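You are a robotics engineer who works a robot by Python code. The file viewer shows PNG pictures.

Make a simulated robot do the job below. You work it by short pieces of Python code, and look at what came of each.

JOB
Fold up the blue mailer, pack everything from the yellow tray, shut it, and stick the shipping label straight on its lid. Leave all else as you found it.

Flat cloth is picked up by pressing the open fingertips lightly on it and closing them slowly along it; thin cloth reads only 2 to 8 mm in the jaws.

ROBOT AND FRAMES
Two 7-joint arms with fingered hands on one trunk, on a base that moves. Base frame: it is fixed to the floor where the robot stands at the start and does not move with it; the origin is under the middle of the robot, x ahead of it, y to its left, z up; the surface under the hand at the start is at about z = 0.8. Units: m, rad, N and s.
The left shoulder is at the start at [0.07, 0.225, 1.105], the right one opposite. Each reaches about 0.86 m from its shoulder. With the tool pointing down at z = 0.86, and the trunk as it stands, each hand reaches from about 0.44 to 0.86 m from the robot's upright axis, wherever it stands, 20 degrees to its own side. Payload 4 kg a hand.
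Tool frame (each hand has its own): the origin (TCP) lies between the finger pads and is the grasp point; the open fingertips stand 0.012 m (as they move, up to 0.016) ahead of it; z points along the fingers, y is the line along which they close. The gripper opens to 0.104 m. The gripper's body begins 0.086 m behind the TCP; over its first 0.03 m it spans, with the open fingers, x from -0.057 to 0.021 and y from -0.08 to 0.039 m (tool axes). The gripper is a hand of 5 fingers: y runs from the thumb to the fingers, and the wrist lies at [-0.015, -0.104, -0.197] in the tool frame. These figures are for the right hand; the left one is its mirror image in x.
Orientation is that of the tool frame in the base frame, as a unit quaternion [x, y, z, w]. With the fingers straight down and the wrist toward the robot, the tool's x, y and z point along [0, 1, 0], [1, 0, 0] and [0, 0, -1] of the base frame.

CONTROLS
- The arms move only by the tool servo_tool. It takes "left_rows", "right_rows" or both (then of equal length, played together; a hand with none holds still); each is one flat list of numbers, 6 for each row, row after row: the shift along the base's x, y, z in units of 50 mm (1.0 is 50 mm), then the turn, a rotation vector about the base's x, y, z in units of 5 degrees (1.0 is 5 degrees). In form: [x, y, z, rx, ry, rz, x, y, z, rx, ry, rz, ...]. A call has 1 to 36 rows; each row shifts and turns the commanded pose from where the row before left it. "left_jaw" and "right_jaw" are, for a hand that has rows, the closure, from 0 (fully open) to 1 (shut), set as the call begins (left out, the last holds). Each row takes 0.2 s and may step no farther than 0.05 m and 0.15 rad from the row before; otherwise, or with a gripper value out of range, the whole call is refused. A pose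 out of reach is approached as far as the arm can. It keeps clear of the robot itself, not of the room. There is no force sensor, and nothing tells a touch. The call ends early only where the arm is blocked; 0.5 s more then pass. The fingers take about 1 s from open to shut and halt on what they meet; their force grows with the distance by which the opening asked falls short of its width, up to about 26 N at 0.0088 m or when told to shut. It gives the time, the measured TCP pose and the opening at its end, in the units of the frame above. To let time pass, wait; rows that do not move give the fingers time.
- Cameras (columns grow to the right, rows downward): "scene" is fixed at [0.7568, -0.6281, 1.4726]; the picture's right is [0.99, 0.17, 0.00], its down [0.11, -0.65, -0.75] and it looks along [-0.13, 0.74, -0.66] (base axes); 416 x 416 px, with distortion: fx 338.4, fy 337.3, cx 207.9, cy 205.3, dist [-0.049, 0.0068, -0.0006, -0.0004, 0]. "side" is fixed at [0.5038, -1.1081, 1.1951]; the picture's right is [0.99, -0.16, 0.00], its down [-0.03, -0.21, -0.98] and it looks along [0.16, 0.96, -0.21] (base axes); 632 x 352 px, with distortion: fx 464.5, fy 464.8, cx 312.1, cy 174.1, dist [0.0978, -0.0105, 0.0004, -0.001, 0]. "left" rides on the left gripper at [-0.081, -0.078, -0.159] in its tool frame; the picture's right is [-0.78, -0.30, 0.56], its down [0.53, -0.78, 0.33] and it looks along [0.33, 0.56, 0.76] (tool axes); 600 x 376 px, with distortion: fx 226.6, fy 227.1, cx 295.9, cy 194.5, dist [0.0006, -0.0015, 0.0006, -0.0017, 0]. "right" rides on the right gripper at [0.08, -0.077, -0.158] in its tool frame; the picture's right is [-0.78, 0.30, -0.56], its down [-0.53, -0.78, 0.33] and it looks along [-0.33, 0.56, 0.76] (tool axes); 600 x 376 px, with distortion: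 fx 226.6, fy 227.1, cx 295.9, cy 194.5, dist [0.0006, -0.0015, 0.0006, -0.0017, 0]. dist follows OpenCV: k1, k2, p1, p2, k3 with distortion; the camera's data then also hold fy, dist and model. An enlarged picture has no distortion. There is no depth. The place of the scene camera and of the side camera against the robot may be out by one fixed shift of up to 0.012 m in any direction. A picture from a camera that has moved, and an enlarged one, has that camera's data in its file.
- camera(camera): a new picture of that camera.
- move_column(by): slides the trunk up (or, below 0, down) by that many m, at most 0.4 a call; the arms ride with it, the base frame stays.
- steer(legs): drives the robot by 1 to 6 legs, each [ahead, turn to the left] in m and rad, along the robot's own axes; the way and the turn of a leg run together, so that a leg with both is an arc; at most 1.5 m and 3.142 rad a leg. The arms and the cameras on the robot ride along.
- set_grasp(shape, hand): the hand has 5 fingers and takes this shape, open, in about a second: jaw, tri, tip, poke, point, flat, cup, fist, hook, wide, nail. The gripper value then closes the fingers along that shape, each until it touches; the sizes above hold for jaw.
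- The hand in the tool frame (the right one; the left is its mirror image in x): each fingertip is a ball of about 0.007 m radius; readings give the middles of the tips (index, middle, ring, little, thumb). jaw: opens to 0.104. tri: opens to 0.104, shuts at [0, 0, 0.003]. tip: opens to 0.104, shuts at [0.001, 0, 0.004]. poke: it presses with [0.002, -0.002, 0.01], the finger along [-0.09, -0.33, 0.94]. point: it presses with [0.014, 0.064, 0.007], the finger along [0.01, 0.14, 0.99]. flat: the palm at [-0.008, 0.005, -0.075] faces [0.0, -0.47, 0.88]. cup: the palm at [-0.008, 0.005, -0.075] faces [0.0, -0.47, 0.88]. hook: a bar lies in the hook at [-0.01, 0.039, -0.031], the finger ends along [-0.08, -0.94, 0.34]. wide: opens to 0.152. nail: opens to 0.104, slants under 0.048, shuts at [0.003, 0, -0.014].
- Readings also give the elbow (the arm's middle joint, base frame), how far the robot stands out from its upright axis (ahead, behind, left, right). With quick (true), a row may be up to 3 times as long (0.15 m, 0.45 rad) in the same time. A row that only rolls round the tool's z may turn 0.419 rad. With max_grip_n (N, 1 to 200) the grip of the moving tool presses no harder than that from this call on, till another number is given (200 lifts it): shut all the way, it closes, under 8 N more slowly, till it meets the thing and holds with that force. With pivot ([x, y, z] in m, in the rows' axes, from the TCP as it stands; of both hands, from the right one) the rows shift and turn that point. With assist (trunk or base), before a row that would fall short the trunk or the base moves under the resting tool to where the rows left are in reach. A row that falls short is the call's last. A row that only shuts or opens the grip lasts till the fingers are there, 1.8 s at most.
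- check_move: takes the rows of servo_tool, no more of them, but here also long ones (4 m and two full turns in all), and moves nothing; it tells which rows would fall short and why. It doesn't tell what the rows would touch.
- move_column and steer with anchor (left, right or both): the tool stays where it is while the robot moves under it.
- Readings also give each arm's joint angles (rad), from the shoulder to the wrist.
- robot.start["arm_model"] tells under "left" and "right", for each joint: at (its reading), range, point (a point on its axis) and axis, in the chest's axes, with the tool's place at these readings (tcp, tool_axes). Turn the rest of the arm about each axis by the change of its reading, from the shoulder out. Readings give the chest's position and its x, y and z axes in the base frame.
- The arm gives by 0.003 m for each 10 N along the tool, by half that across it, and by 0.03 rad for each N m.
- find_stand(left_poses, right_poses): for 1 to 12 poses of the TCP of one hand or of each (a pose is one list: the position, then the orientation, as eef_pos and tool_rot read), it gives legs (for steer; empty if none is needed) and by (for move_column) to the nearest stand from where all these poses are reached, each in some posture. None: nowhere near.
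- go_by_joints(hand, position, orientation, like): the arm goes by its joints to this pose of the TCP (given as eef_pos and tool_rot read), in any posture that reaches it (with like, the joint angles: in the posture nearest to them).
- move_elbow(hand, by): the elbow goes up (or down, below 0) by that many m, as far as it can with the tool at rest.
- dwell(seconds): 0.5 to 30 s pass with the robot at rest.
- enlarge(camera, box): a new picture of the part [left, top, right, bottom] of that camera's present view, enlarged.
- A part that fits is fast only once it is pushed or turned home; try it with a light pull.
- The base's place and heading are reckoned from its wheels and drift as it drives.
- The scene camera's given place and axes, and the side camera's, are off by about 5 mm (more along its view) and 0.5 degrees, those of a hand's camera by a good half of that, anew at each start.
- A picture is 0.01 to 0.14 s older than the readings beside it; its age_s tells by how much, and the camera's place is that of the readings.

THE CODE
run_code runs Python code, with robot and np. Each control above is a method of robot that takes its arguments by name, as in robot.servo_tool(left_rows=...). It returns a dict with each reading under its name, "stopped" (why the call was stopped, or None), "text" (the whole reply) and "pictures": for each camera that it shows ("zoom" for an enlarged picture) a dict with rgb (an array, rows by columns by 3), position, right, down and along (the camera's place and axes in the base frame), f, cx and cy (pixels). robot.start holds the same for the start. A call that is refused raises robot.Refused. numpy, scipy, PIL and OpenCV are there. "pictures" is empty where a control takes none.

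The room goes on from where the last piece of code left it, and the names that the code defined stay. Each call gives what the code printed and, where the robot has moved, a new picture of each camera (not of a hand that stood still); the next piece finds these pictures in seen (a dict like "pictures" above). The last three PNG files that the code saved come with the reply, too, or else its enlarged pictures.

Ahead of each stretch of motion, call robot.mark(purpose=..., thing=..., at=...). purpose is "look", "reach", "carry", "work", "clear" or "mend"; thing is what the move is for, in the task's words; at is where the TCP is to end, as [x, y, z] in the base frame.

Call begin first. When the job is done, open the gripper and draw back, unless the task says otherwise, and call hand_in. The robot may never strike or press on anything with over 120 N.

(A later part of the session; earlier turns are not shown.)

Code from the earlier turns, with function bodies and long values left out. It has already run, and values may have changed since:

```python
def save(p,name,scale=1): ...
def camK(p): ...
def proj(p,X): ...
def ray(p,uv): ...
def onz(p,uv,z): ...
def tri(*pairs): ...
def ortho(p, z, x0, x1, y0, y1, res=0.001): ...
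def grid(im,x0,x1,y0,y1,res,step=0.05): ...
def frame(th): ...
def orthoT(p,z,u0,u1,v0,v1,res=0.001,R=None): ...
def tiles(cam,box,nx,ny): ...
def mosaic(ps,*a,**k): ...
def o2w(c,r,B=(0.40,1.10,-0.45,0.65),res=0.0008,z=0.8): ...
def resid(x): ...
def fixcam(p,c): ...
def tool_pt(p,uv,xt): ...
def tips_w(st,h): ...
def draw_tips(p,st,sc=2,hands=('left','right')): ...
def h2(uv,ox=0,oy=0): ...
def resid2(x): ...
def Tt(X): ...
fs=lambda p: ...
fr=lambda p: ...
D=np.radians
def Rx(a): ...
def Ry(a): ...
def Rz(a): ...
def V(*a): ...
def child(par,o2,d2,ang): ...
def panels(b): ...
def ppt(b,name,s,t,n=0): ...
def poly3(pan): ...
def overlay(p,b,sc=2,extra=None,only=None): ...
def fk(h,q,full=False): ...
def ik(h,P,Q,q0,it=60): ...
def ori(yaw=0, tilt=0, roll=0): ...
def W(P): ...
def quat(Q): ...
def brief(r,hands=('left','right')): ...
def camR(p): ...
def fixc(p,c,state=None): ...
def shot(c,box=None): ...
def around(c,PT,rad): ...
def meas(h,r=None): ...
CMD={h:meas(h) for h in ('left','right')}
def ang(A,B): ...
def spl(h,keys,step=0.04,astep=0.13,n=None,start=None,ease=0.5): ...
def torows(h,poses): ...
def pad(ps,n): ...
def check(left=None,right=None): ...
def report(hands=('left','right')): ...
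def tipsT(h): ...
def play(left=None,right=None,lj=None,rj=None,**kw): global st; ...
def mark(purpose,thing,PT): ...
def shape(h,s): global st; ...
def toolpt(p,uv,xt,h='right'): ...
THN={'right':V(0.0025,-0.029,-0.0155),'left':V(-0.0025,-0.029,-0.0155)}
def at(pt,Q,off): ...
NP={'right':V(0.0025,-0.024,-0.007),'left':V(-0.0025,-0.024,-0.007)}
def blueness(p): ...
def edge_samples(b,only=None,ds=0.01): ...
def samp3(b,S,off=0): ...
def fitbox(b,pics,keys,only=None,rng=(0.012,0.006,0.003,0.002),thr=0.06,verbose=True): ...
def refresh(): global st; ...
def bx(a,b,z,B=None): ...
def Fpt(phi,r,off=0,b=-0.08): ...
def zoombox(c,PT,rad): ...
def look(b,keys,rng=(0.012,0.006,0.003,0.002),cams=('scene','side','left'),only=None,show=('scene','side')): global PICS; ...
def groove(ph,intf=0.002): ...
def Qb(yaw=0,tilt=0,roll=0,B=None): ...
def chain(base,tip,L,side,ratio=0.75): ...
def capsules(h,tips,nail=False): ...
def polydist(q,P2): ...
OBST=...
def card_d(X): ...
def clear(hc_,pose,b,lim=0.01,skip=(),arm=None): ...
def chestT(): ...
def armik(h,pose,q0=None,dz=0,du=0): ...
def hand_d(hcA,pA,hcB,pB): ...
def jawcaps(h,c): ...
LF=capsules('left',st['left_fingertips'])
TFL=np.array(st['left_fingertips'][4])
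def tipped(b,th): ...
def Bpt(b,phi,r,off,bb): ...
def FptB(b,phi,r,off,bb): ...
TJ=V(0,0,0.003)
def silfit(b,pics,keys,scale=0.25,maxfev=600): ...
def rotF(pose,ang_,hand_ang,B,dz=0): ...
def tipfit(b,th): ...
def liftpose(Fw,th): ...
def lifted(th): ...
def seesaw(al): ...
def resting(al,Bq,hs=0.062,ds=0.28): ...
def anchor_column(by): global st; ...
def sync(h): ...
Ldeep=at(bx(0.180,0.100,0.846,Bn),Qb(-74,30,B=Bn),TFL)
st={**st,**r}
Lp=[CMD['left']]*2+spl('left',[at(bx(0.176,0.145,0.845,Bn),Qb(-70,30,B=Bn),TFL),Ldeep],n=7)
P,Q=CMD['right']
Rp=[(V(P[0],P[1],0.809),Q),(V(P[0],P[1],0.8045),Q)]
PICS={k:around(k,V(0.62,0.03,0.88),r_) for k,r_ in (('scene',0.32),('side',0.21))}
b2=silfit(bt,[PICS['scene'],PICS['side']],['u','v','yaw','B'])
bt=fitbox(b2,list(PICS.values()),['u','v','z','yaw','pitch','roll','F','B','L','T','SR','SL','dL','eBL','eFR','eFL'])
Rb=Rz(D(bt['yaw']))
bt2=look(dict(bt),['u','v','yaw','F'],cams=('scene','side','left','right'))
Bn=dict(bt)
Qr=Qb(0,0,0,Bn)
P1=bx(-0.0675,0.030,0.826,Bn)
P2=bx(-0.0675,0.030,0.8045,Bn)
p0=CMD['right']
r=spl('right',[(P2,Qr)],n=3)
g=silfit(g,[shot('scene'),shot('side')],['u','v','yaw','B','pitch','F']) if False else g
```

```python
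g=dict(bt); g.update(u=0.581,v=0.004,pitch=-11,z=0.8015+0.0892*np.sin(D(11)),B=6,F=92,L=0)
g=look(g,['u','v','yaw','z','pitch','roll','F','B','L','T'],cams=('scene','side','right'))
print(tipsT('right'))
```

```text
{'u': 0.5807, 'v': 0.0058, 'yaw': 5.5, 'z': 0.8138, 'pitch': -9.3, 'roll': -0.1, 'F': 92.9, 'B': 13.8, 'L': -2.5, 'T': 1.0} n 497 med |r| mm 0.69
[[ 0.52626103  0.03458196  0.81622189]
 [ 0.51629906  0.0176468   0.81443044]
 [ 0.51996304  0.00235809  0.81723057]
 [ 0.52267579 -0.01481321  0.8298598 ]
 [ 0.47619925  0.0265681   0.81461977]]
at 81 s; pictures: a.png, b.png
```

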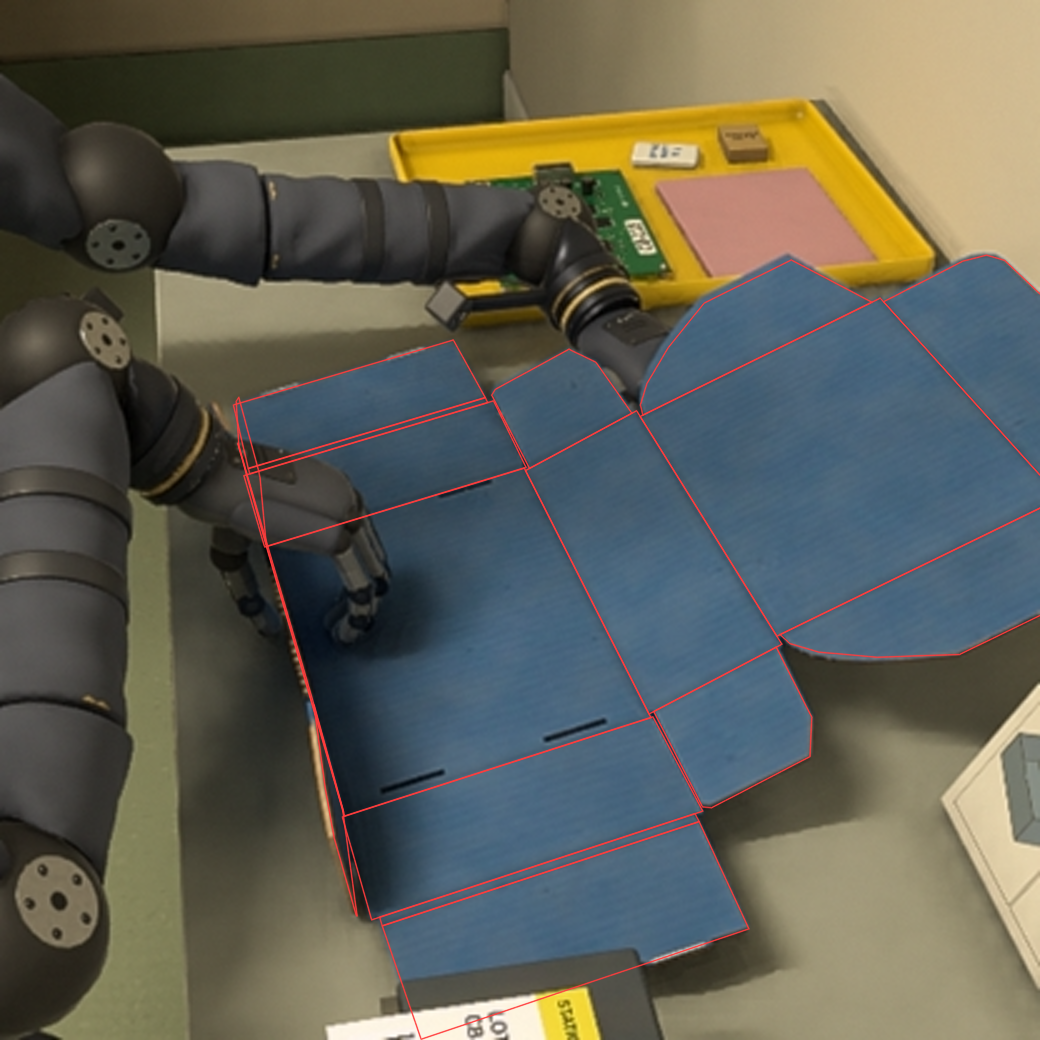

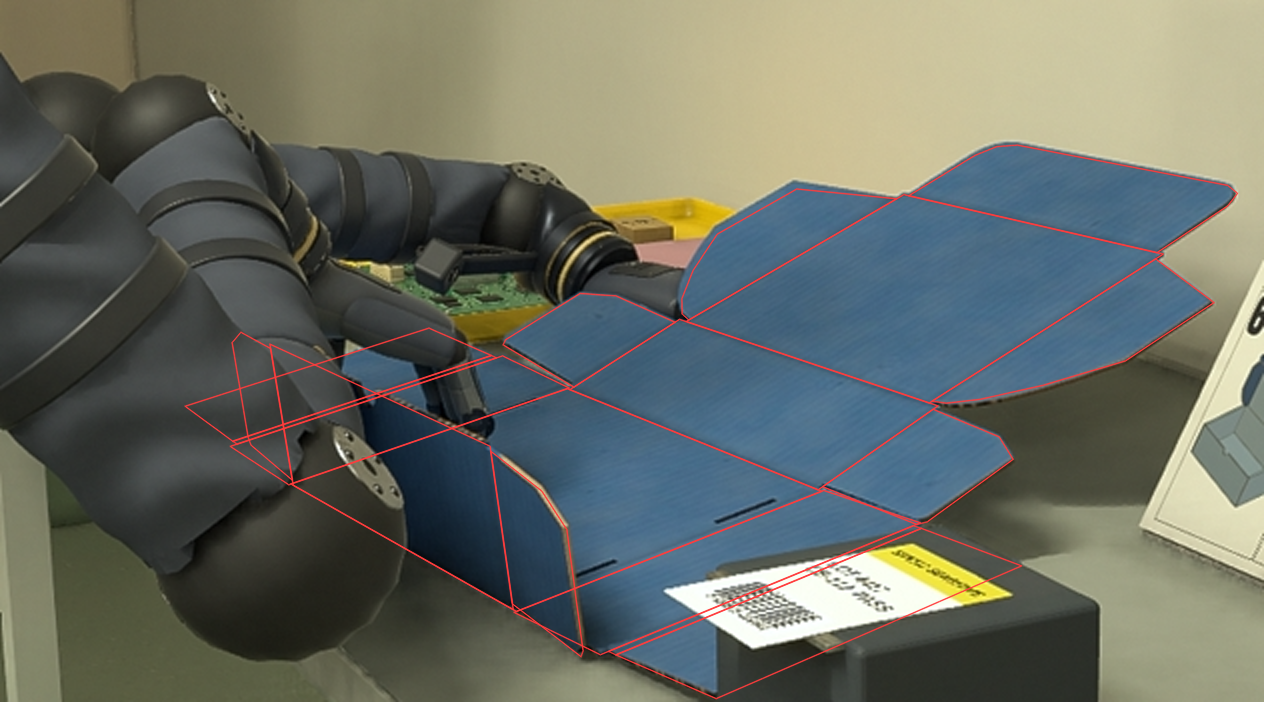

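```python
bt=dict(g)
Bn=dict(g); Bn.update(u=0.582,v=0.006,yaw=5.5,pitch=0,roll=0,z=0.8015,L=0,T=0,SR=0,SL=0,eFL=0,eFR=0,eBL=0,dL=0); box=dict(Bn)
for c,a in ((0,-0.062),(0,-0.052),(0,-0.045),(0.2,-0.055),(0.2,-0.062)):
    pose=(bx(a,0.07,0.813,Bn),Qb(0,-1.5,0,Bn)); cp=jawcaps('right',c)
    print('c',c,'a',a,'fing a',round(a+0.059-0.052*c,3),'th a',round(a-0.06+0.052*c,3))
    for F in (75,85,95,105):
        b=dict(Bn); b.update(F=F,B=25); print('   F',F,clear(cp,pose,b,0.003,skip=('floor','table')))
    for Bv,Lv in ((110,0),(120,0),(130,0),(135,-10),(145,-20),(145,-30)):
        b=dict(Bn); b.update(F=90,B=Bv,L=Lv); print('   B',Bv,Lv,clear(cp,pose,b,0.003,skip=('floor','table','F')))
print(armik('right',(bx(-0.055,0.07,0.813,Bn),Qb(0,-1.5,0,Bn))))
```

```text
c 0 a -0.062 fing a -0.003 th a -0.122
   F 75 ['F/th0 -10', 'F/th1 -10']
   F 85 ['F/th0 -14', 'F/th1 -3']
   F 95 ['F/th0 -1']
   F 105 []
   B 110 0 []
   B 120 0 []
   B 130 0 []
   B 135 -10 []
   B 145 -20 ['L/mid0 2', 'L/mid1 3']
   B 145 -30 []
c 0 a -0.052 fing a 0.007 th a -0.112
   F 75 ['F/th1 -10', 'F/th2 -3']
   F 85 ['F/th0 -12', 'F/th1 -10']
   F 95 ['F/th0 -11', 'F/th1 -2']
   F 105 []
   B 110 0 []
   B 120 0 []
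   B 130 0 []
   B 135 -10 []
   B 145 -20 ['B/mid1 -1', 'B/mid0 -0', 'L/mid0 -7', 'L/mid1 -6', 'T/wrist 2']
   B 145 -30 ['B/mid1 -1', 'B/mid0 -0', 'L/mid0 -5', 'L/mid1 -4']
c 0 a -0.045 fing a 0.014 th a -0.105
   F 75 ['F/th1 -10', 'F/th2 -9']
   F 85 ['F/th1 -10', 'F/th0 -5']
   F 95 ['F/th0 -14', 'F/th1 -9']
   F 105 ['F/th0 -3', 'F/th1 3']
   B 110 0 []
   B 120 0 []
   B 130 0 ['T/wrist -2']
   B 135 -10 ['B/mid0 2', 'B/mid1 3', 'L/mid0 2', 'L/mid1 3']
   B 145 -20 ['B/mid1 -8', 'B/mid0 -5', 'L/mid0 -10', 'L/lit0 -10', 'T/wrist -3']
   B 145 -30 ['B/mid1 -8', 'B/mid0 -5', 'L/mid0 -10', 'L/mid1 -9']
c 0.2 a -0.055 fing a -0.006 th a -0.105
   F 75 ['F/th1 -10', 'F/th2 -4']
   F 85 ['F/th0 -14', 'F/th1 -10']
   F 95 ['F/th0 -8', 'F/th1 1']
   F 105 []
   B 110 0 []
   B 120 0 []
   B 130 0 []
   B 135 -10 []
   B 145 -20 ['L/mid0 -3', 'L/ring_f0 -1']
   B 145 -30 ['L/mid0 1', 'L/mid1 2']
c 0.2 a -0.062 fing a -0.013 th a -0.112
   F 75 ['F/th0 -10', 'F/th1 -10']
   F 85 ['F/th0 -14', 'F/th1 -3']
   F 95 ['F/th0 -1']
   F 105 []
   B 110 0 []
   B 120 0 []
   B 130 0 []
   B 135 -10 []
   B 145 -20 []
   B 145 -30 []
(array([ 0.85170927,  0.16017332, -1.36411943,  1.87882468,  0.27701721,
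       -1.71078451,  1.33764618]), np.float64(1.697470065811936e-05), (array([ 0.40360742, -0.25739392,  0.94851568]), array([0.42312723, 0.04591485, 1.01290603])))
at 81 s; pictures: none, as the robot has not moved
```

```python
print(clear(capsules('right',st['right_fingertips']),meas('right'),bt,0.02,skip=('table',)))
p=around('scene',V(0.49,0.03,0.86),0.09); save(overlay(p,bt,2),'a.png')
p=shot('right',[230,130,430,330]); save(p,'b.png',2)
```

```text
['floor/idx2 2', 'floor/mid2 2', 'F/th0 1', 'F/th2 3']
at 81 s; pictures: a.png, b.png
```

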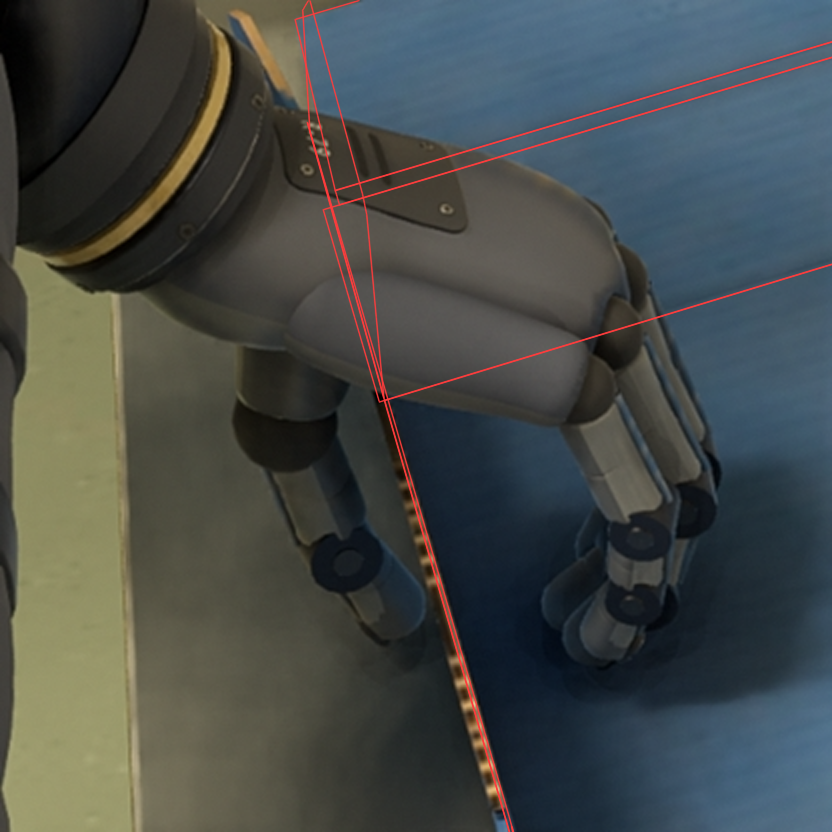

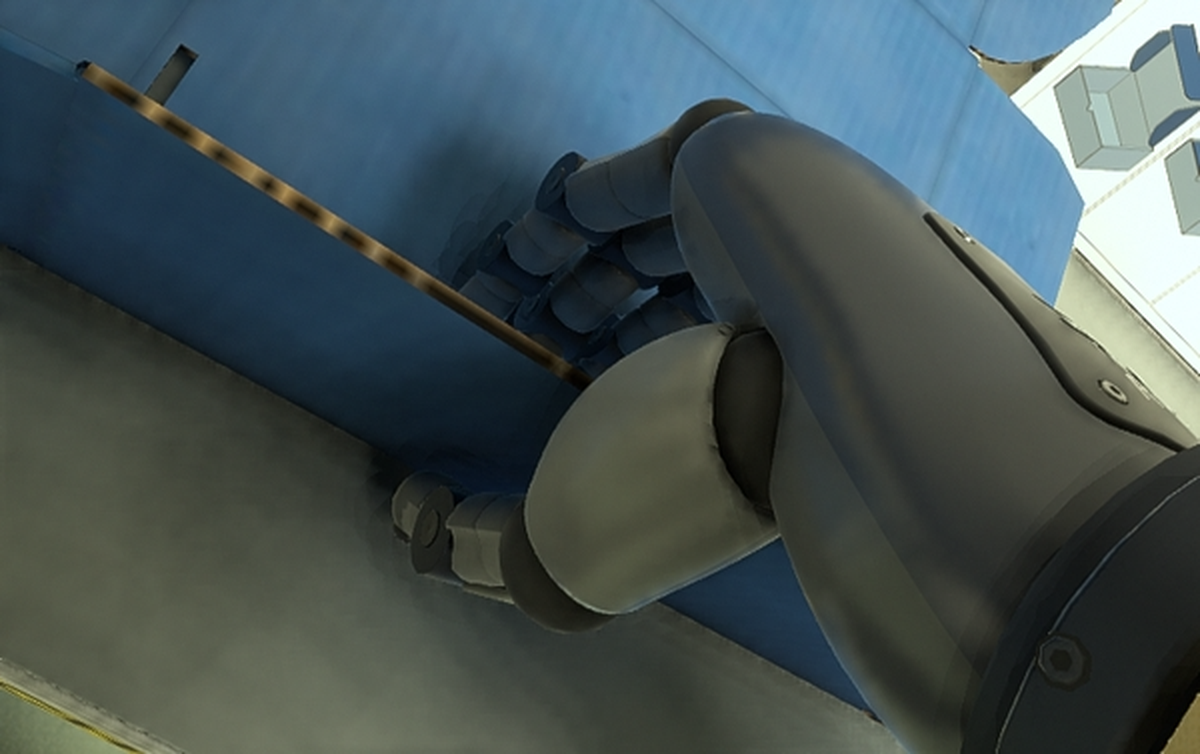

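```python
Qr=Qb(0,-1.0,0,Bn)
P1=bx(-0.070,0.055,0.834,Bn); P2=bx(-0.066,0.068,0.8045,Bn)
mark('mend','blue mailer: hold floor down farther back',P2)
p0=CMD['right']
play(right=[(p0[0]+V(0.003,0,0.020),p0[1])])
r=spl('right',[(P1,Qr),(bx(-0.067,0.068,0.830,Bn),Qr),(P2,Qr)],n=7)
play(right=r,rj=0.0)
report()
g=dict(Bn); g.update(B=29,F=90,L=-2)
g=look(g,['u','v','yaw','z','pitch','roll','F','B','L','T'],cams=('scene','side','right'))
print(tipsT('right'))
```

```text
t 83.4 stopped None chest z 1.1612
  left T [0.7654 0.1586 0.7757] err mm [-1.  -1.4 -0.8] rot deg [ 0.  -0.4 -0. ] gap 0.0002 q [0.86, 0.239, -0.19, 0.545, 1.508, -1.258, -1.635] elb [0.41 0.3  0.97]
    tips tool [[-0.0107, 0.0931, -0.0216], [0.0106, 0.1032, -0.0153], [0.0332, 0.0986, -0.0234], [0.0536, 0.0724, -0.0336], [-0.04, 0.056, -0.046]]
  right T [0.5112 0.0675 0.8143] err mm [1.4 0.1 9.8] rot deg [ 0.4 -2.5 -0.7] gap 0.0943 q [0.656, 0.126, -1.234, 1.936, 0.045, -1.763, 1.183] elb [ 0.36 -0.25  0.9 ]
    tips tool [[0.0065, 0.0576, 0.003], [-0.0117, 0.0597, 0.0032], [-0.0282, 0.0588, 0.0007], [-0.0436, 0.0577, -0.0205], [0.0027, -0.0568, 0.0014]]
{'u': 0.589, 'v': 0.0068, 'yaw': 3.8, 'z': 0.805, 'pitch': -2.2, 'roll': 0.5, 'F': 88.9, 'B': 38.3, 'L': -6.0, 'T': 2.5} n 455 med |r| mm 0.76
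[[0.56814205 0.07880978 0.81285647]
 [0.57177259 0.06085225 0.81266566]
 [0.57220033 0.04432318 0.81509813]
 [0.57184249 0.0287832  0.83622136]
 [0.45446679 0.06538798 0.81139023]]
at 84 s; pictures: scene, right, side, a.png, b.png
```

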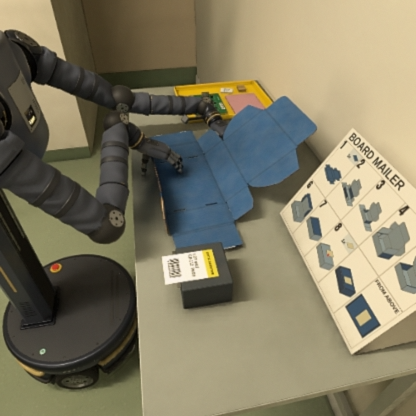

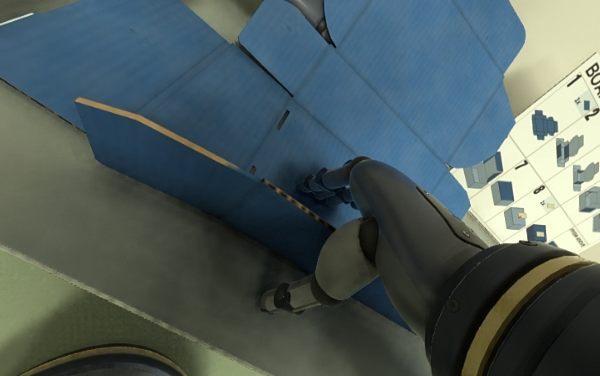

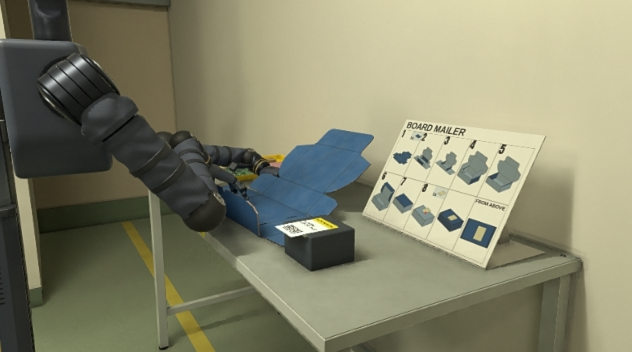

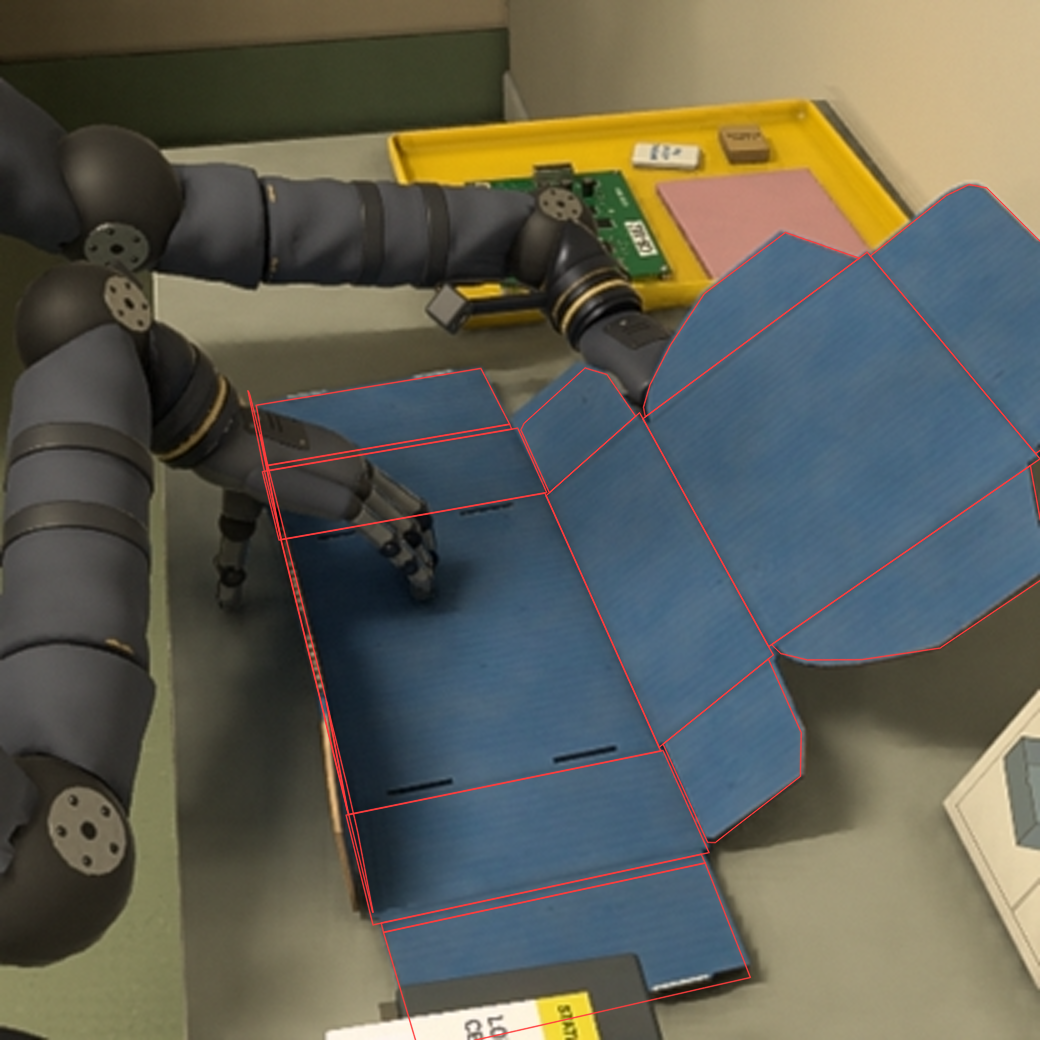

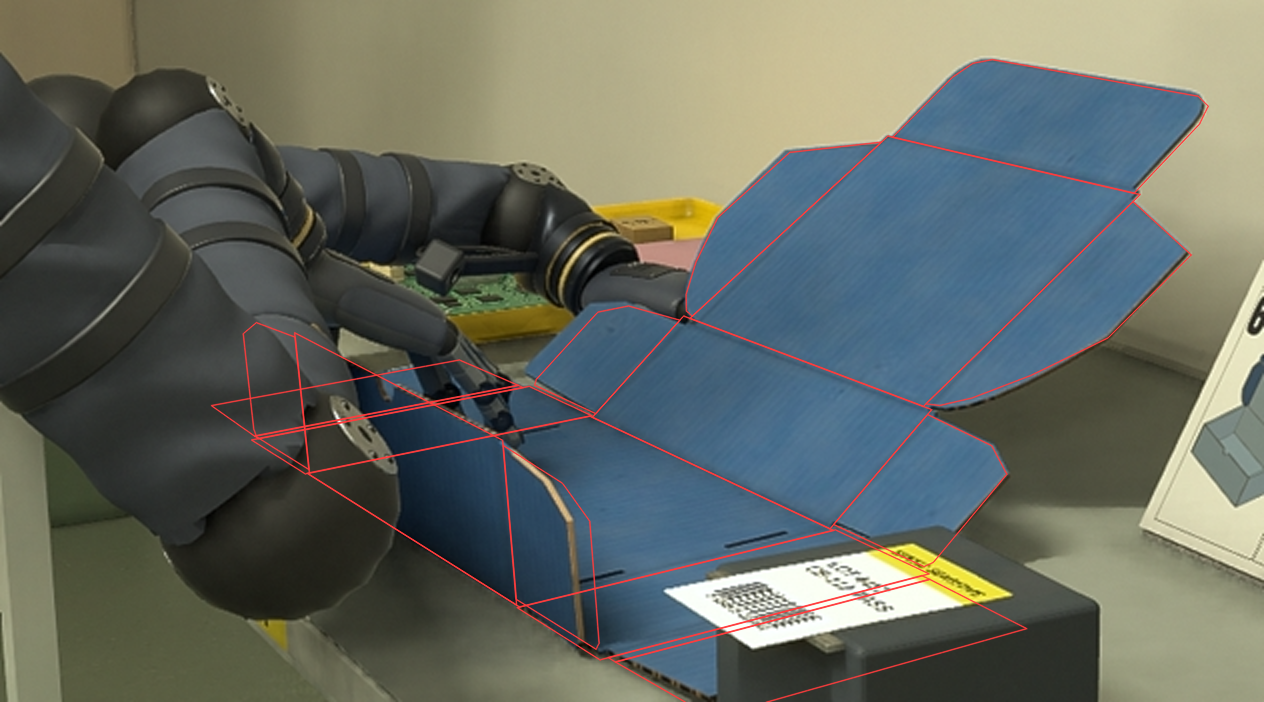

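```python
bt=dict(g); Bn=dict(g); Bn.update(pitch=0,roll=0,z=0.8015,L=0,T=0); box=dict(Bn)
print(tipsT('left')); print(clear(LF,meas('left'),bt,0.01))
RC=capsules('right',st['right_fingertips']); RP=meas('right')
keysB=[]
for phi,L_,yw,tl,r_ in ((48,0,-74,30,0.098),(65,0,-74,29,0.104),(85,0,-75,27,0.107),(105,0,-77,24,0.107),(125,0,-79,21,0.105),(140,-5,-80,20,0.102),(150,-15,-80,20,0.098)):
    b=dict(Bn); b.update(B=phi,L=L_); pose=at(Bpt(Bn,phi+0.2*L_,r_,0.009,0.095),Qb(yw,tl,0,Bn),TFL); keysB.append(pose)
    q,e,arm=armik('left',pose)
    print(phi,np.round(pose[0],3),'ik',round(e,4),np.round(q,2),clear(LF,pose,b,0.006,arm=arm),'| R:',clear(RC,RP,b,0.004,skip=('floor','table','F')),'hands',hand_d(LF,pose,RC,RP))
check(left=spl('left',keysB,step=0.022))
```

```text
[[0.78069519 0.08966615 0.84103001]
 [0.80488054 0.08644236 0.84077328]
 [0.82290872 0.10222731 0.84560543]
 [0.83167723 0.13557554 0.84140431]
 [0.73712317 0.12010223 0.84335034]]
['B/th2 6', 'B/th1 8', 'eBL/palm -1', 'eBL/idx0 7', 'L/idx0 6', 'L/th2 10', 'dL/idx0 1', 'dL/palm 4']
48 [0.773 0.15  0.799] ik 0.0 [ 0.92  0.23 -0.23  0.51  1.52 -1.28 -1.61] ['L/th2 -0', 'L/th1 2', 'dL/palm -4', 'dL/idx0 -2'] | R: [] hands th2/mid0 160
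65 [0.753 0.15  0.823] ik 0.0 [ 0.8   0.31 -0.3   0.84  1.55 -1.27 -1.4 ] ['L/th2 -0', 'L/th1 1', 'dL/palm 0', 'dL/th1 2'] | R: [] hands th2/mid0 143
85 [0.719 0.15  0.839] ik 0.0 [ 0.7   0.4  -0.35  1.11  1.57 -1.25 -1.24] ['L/th2 -0', 'L/th1 1', 'dL/th0 1', 'dL/th1 2'] | R: [] hands th2/mid0 116
105 [0.682 0.15  0.841] ik 0.0 [ 0.63  0.48 -0.39  1.3   1.57 -1.25 -1.14] ['L/th2 -0', 'L/th1 2', 'dL/th1 2', 'dL/th0 3'] | R: [] hands th2/mid0 85
125 [0.649 0.15  0.828] ik 0.0 [ 0.56  0.54 -0.42  1.42  1.56 -1.24 -1.09] ['L/th2 -0', 'L/th1 3', 'dL/th1 3', 'dL/th2 5'] | R: [] hands th2/mid0 52
140 [0.631 0.149 0.811] ik 0.0 [ 0.51  0.55 -0.43  1.46  1.55 -1.23 -1.11] ['L/th2 0', 'L/th1 3', 'dL/th1 4', 'dL/th2 5'] | R: ['T/wrist -6'] hands th2/mid0 34
150 [0.625 0.149 0.798] ik 0.0 [ 0.48  0.55 -0.42  1.47  1.54 -1.22 -1.13] ['L/th2 1', 'L/th1 4', 'dL/th1 5'] | R: ['L/mid0 -6', 'L/ring_f0 -6', 'T/wrist -20', 'T/ring -4'] hands th2/mid0 28
check(11 rows): every row is in reach
at 86 s; pictures: scene, right, side
```

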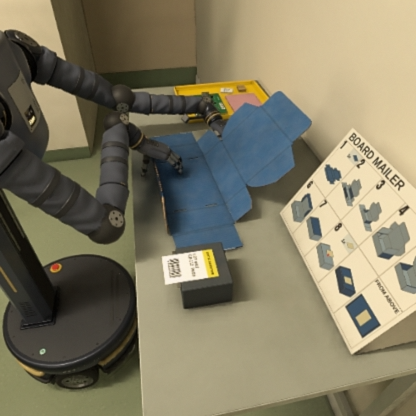

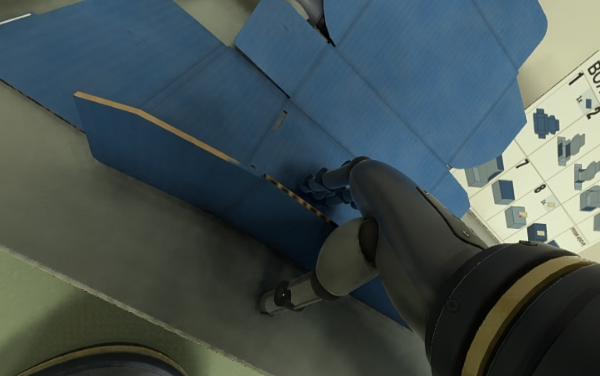

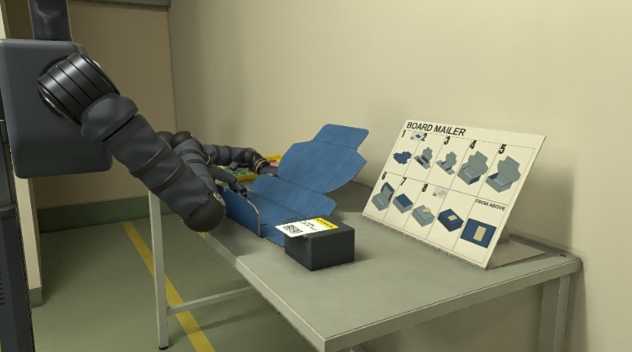

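```python
g=look(dict(bt),['u','v','yaw','z','pitch','roll','F','B','L','T'],cams=('scene','side','right'))
Bn=dict(g); Bn.update(pitch=0,roll=0,z=0.8015,L=0,T=0); box=dict(Bn)
def kB(Bn,phi,L_,yw,tl,r_,bb=0.095): return at(Bpt(Bn,phi+0.2*L_,r_,0.009,bb),Qb(yw,tl,0,Bn),TFL)
ks=[kB(Bn,*a) for a in ((55,0,-74,30,0.098),(70,0,-74,29,0.104),(88,0,-75,27,0.107),(108,0,-77,24,0.107))]
mark('work','blue mailer: fold back wall up',ks[-1][0])
play(left=spl('left',ks,step=0.022))
report()
g=dict(Bn); g.update(B=105,L=3)
PICS={k:around(k,V(0.62,0,0.92),0.3 if k=='scene' else 0.22) for k in ('scene','side')}
g=silfit(g,list(PICS.values()),['u','v','yaw','B','L'])
g=look(g,['u','v','yaw','z','pitch','roll','F','B','L','T'],cams=('scene','side','right'))
```

```text
{'u': 0.5903, 'v': 0.008, 'yaw': 4.0, 'z': 0.8001, 'pitch': 0.1, 'roll': 0.4, 'F': 88.4, 'B': 46.6, 'L': -6.7, 'T': 2.8} n 486 med |r| mm 0.73
t 89.5 stopped None chest z 1.1617
  left T [0.6757 0.15   0.8414] err mm [-1.9 -0.6  1.8] rot deg [0.4 0.3 0.2] gap 0.0002 q [0.581, 0.405, -0.25, 1.333, 1.44, -1.346, -1.121] elb [0.34 0.35 0.92]
    tips tool [[-0.0105, 0.0948, -0.0229], [0.0106, 0.1032, -0.0153], [0.0332, 0.0986, -0.0234], [0.055, 0.0744, -0.0329], [-0.0384, 0.0577, -0.0474]]
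  right T [0.512  0.0666 0.8147] err mm [ 2.2 -0.7 10.2] rot deg [ 0.4 -2.5 -0.8] gap 0.0979 q [0.654, 0.127, -1.234, 1.934, 0.045, -1.759, 1.183] elb [ 0.36 -0.25  0.9 ]
    tips tool [[0.0065, 0.0576, 0.003], [-0.0107, 0.059, 0.0044], [-0.0282, 0.0588, 0.0007], [-0.0436, 0.0577, -0.0205], [0.0036, -0.0572, 0.0004]]
sil {'u': 0.592, 'v': 0.015, 'yaw': 3.296, 'B': 107.272, 'L': 3.467} 0.208
{'u': 0.5898, 'v': 0.0053, 'yaw': 3.8, 'z': 0.8009, 'pitch': -0.2, 'roll': 0.3, 'F': 89.3, 'B': 108.0, 'L': 2.3, 'T': -2.3} n 422 med |r| mm 0.72
at 90 s; pictures: scene, left, side, a.png, b.png
```

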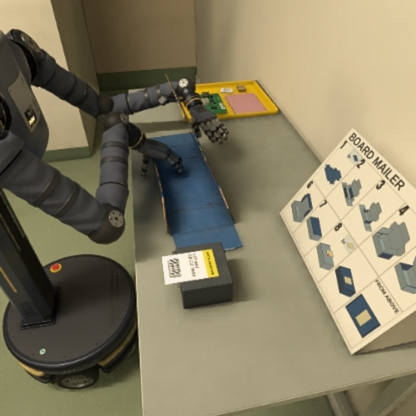

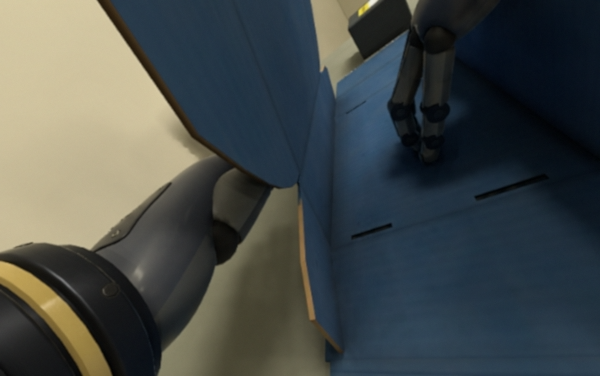

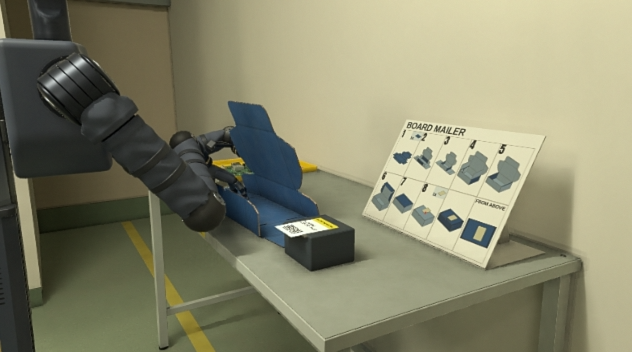

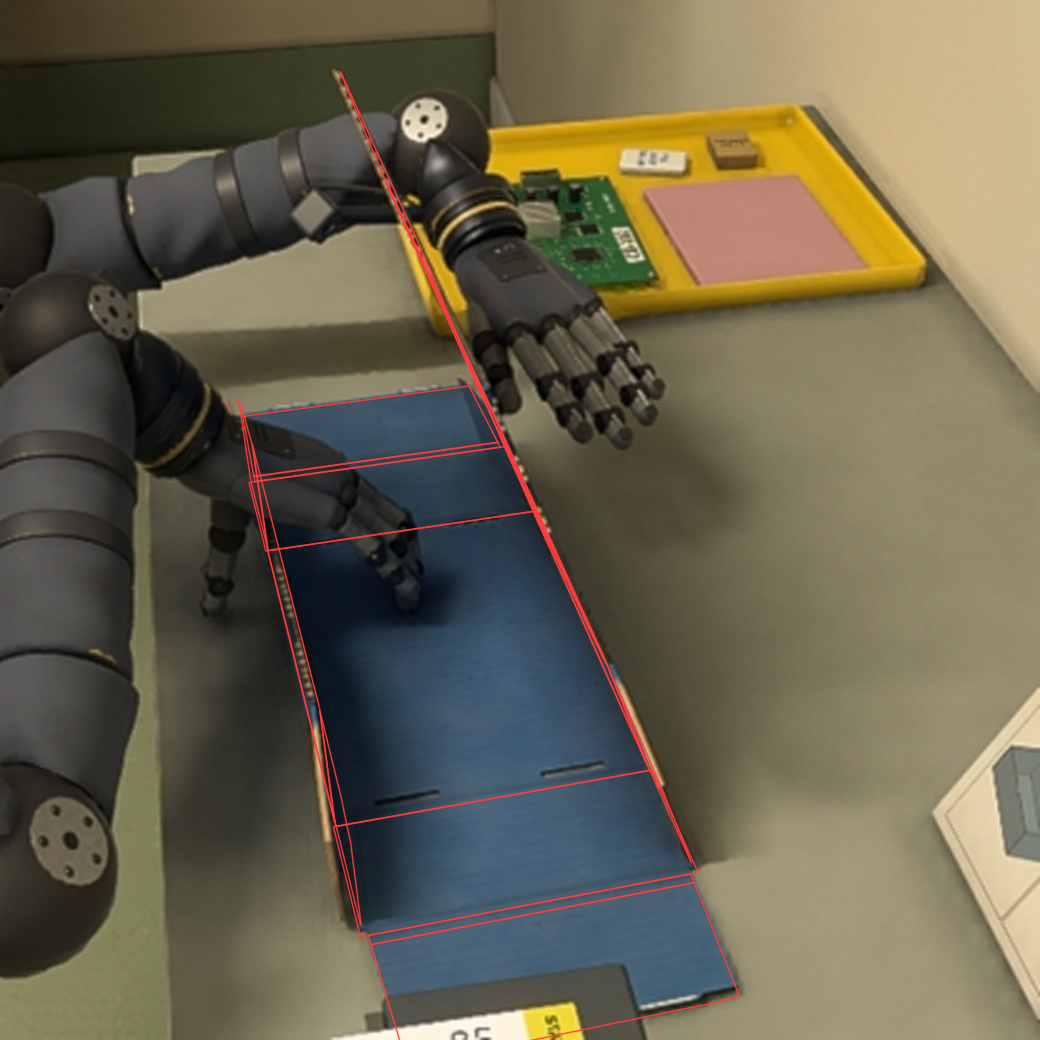

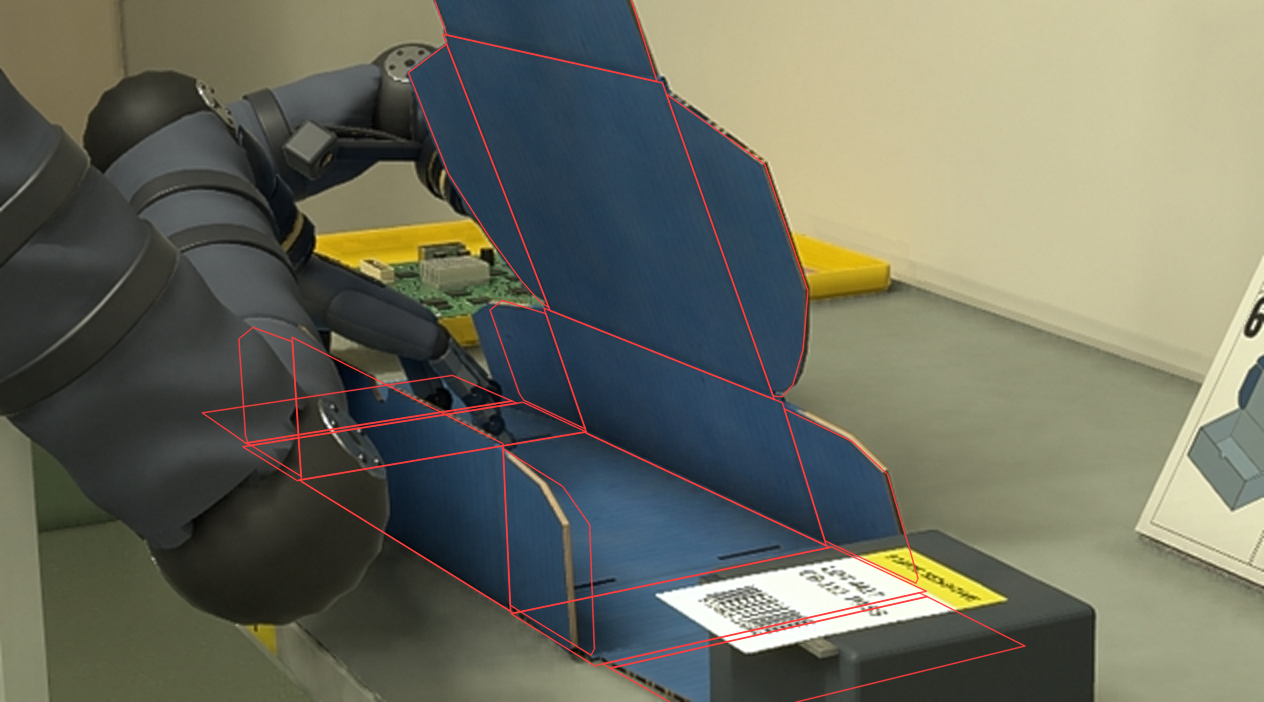

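```python
Bn=dict(g); Bn.update(u=0.590,v=0.0065,yaw=3.9,pitch=0,roll=0,z=0.8015,L=0,T=0); box=dict(Bn)
ks=[kB(Bn,*a) for a in ((125,0,-79,21,0.105),(138,-5,-80,20,0.101),(148,-15,-80,20,0.097))]
mark('work','blue mailer: overfold back wall',ks[-1][0])
play(left=spl('left',ks,step=0.016))
report()
g=dict(Bn); g.update(B=145,L=-15)
PICS={k:around(k,V(0.58,0,0.92),0.3 if k=='scene' else 0.22) for k in ('scene','side')}
g=silfit(g,list(PICS.values()),['u','v','yaw','B','L','T'])
g=look(g,['u','v','yaw','F','B','L','T','eBR'],cams=('scene','side','left'))
```

```text
t 91.9 stopped None chest z 1.1624
  left T [0.6284 0.1484 0.8082] err mm [-0.6 -0.1  7.7] rot deg [-1.   0.5  0.5] gap 0.0002 q [0.456, 0.443, -0.265, 1.456, 1.433, -1.347, -1.119] elb [0.3  0.36 0.9 ]
    tips tool [[-0.0111, 0.0973, -0.0248], [0.0114, 0.1033, -0.016], [0.0332, 0.0986, -0.0234], [0.054, 0.0734, -0.0332], [-0.039, 0.0591, -0.0513]]
  right T [0.5101 0.0674 0.8125] err mm [0.3 0.  8. ] rot deg [ 0.2 -2.3 -0.4] gap 0.0975 q [0.654, 0.127, -1.234, 1.93, 0.049, -1.754, 1.182] elb [ 0.36 -0.25  0.9 ]
    tips tool [[0.0065, 0.0576, 0.003], [-0.0107, 0.059, 0.0044], [-0.0282, 0.0588, 0.0007], [-0.0436, 0.0577, -0.0205], [0.0009, -0.0564, 0.0007]]
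sil {'u': 0.595, 'v': 0.009, 'yaw': 2.92, 'B': 142.54, 'L': -6.001, 'T': -2.163} 0.296
{'u': 0.5883, 'v': 0.0094, 'yaw': 4.0, 'F': 87.9, 'B': 141.6, 'L': -6.4, 'T': -1.5, 'eBR': -9.3} n 499 med |r| mm 0.80
at 93 s; pictures: scene, left, side, a.png, b.png
```

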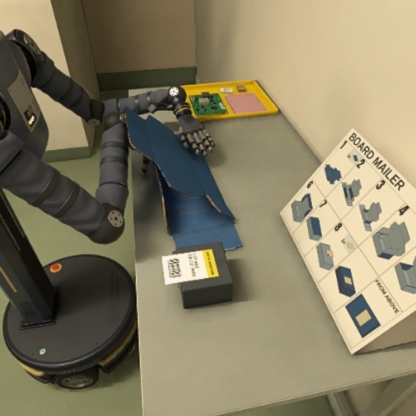

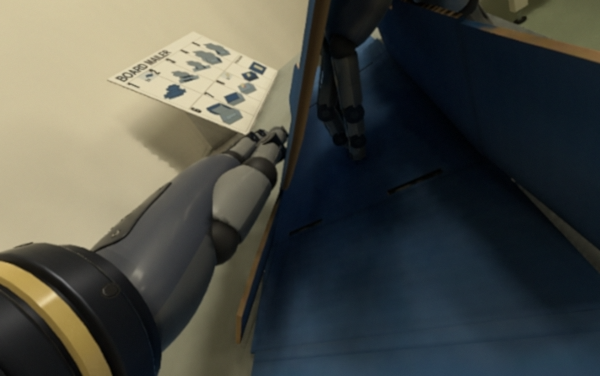

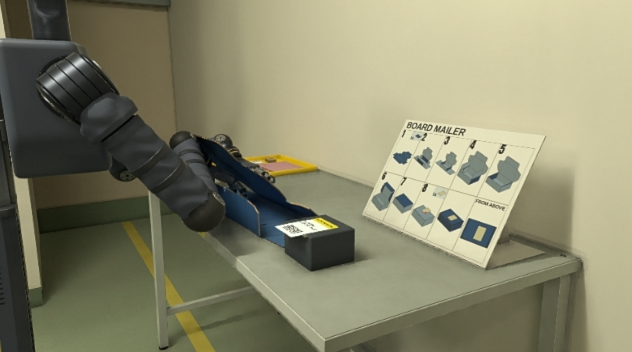

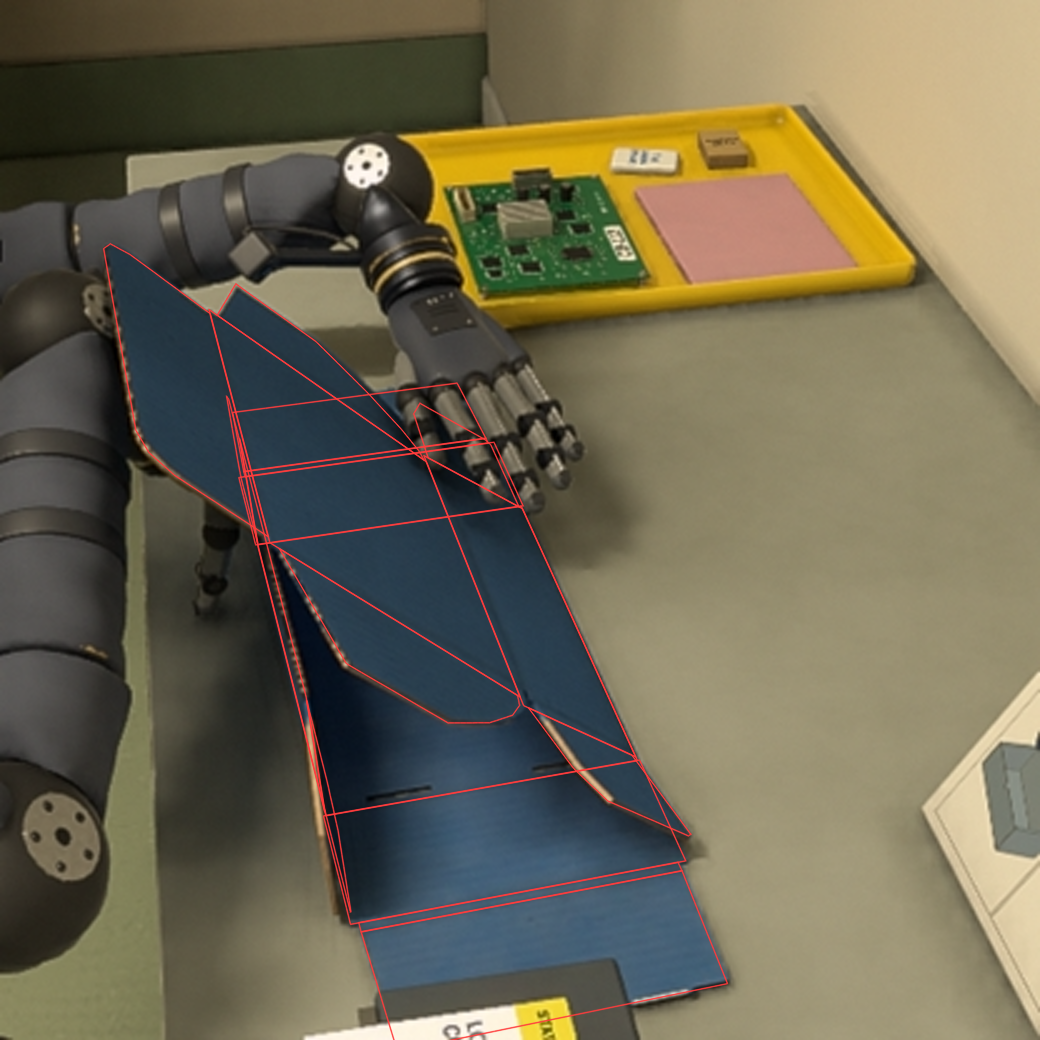

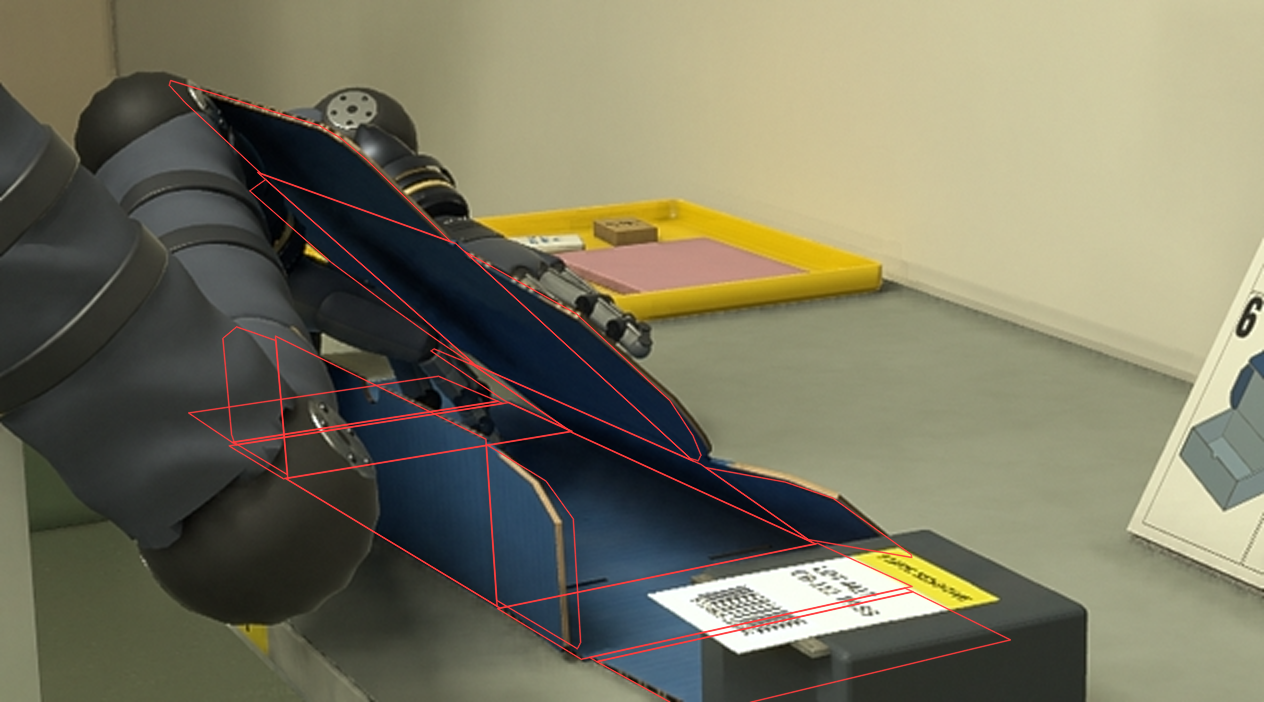

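```python
ks=[kB(Bn,155,-15,-80,20,0.094)]
print(ks[0][0],CMD['left'][0])
mark('work','blue mailer: set back crease',ks[-1][0])
play(left=spl('left',ks,n=3))
report(('left',))
r=robot.dwell(seconds=3); st={**st,**r}; report()
g=look(g,['u','v','yaw','F','B','L','T','eBR'],cams=('scene','side','left'))
```

```text
[0.62454432 0.14817197 0.78960004] [0.62901022 0.14847642 0.80053247]
t 93.9 stopped None chest z 1.1623
  left T [0.6259 0.1476 0.8011] err mm [ 1.3 -0.6 11.5] rot deg [-1.4  0.7  0.7] gap 0.0002 q [0.438, 0.44, -0.262, 1.449, 1.436, -1.335, -1.134] elb [0.3  0.36 0.9 ]
    tips tool [[-0.0111, 0.0973, -0.0248], [0.0114, 0.1033, -0.016], [0.0332, 0.0986, -0.0234], [0.0538, 0.0717, -0.0322], [-0.0297, 0.0599, -0.048]]
t 96.9 stopped None chest z 1.1622
  left T [0.6261 0.148  0.7991] err mm [ 1.6 -0.2  9.5] rot deg [-1.1  1.2  0.9] gap 0.0002 q [0.442, 0.44, -0.265, 1.447, 1.429, -1.337, -1.126] elb [0.3  0.36 0.9 ]
    tips tool [[-0.0111, 0.0973, -0.0248], [0.0114, 0.1033, -0.016], [0.0332, 0.0986, -0.0234], [0.0534, 0.0731, -0.0329], [-0.0307, 0.0593, -0.0484]]
  right T [0.5103 0.0673 0.8125] err mm [ 0.5 -0.1  8. ] rot deg [ 0.4 -2.5 -0.4] gap 0.0977 q [0.654, 0.127, -1.236, 1.932, 0.047, -1.754, 1.182] elb [ 0.36 -0.25  0.9 ]
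    tips tool [[0.0065, 0.0576, 0.003], [-0.0107, 0.059, 0.0044], [-0.0282, 0.0588, 0.0007], [-0.0436, 0.0577, -0.0205], [0.0031, -0.0556, 0.0011]]
{'u': 0.588, 'v': 0.0082, 'yaw': 4.1, 'F': 87.8, 'B': 140.6, 'L': -4.2, 'T': -5.2, 'eBR': -13.8} n 522 med |r| mm 0.78
at 97 s; pictures: scene, left, side, a.png, b.png
```

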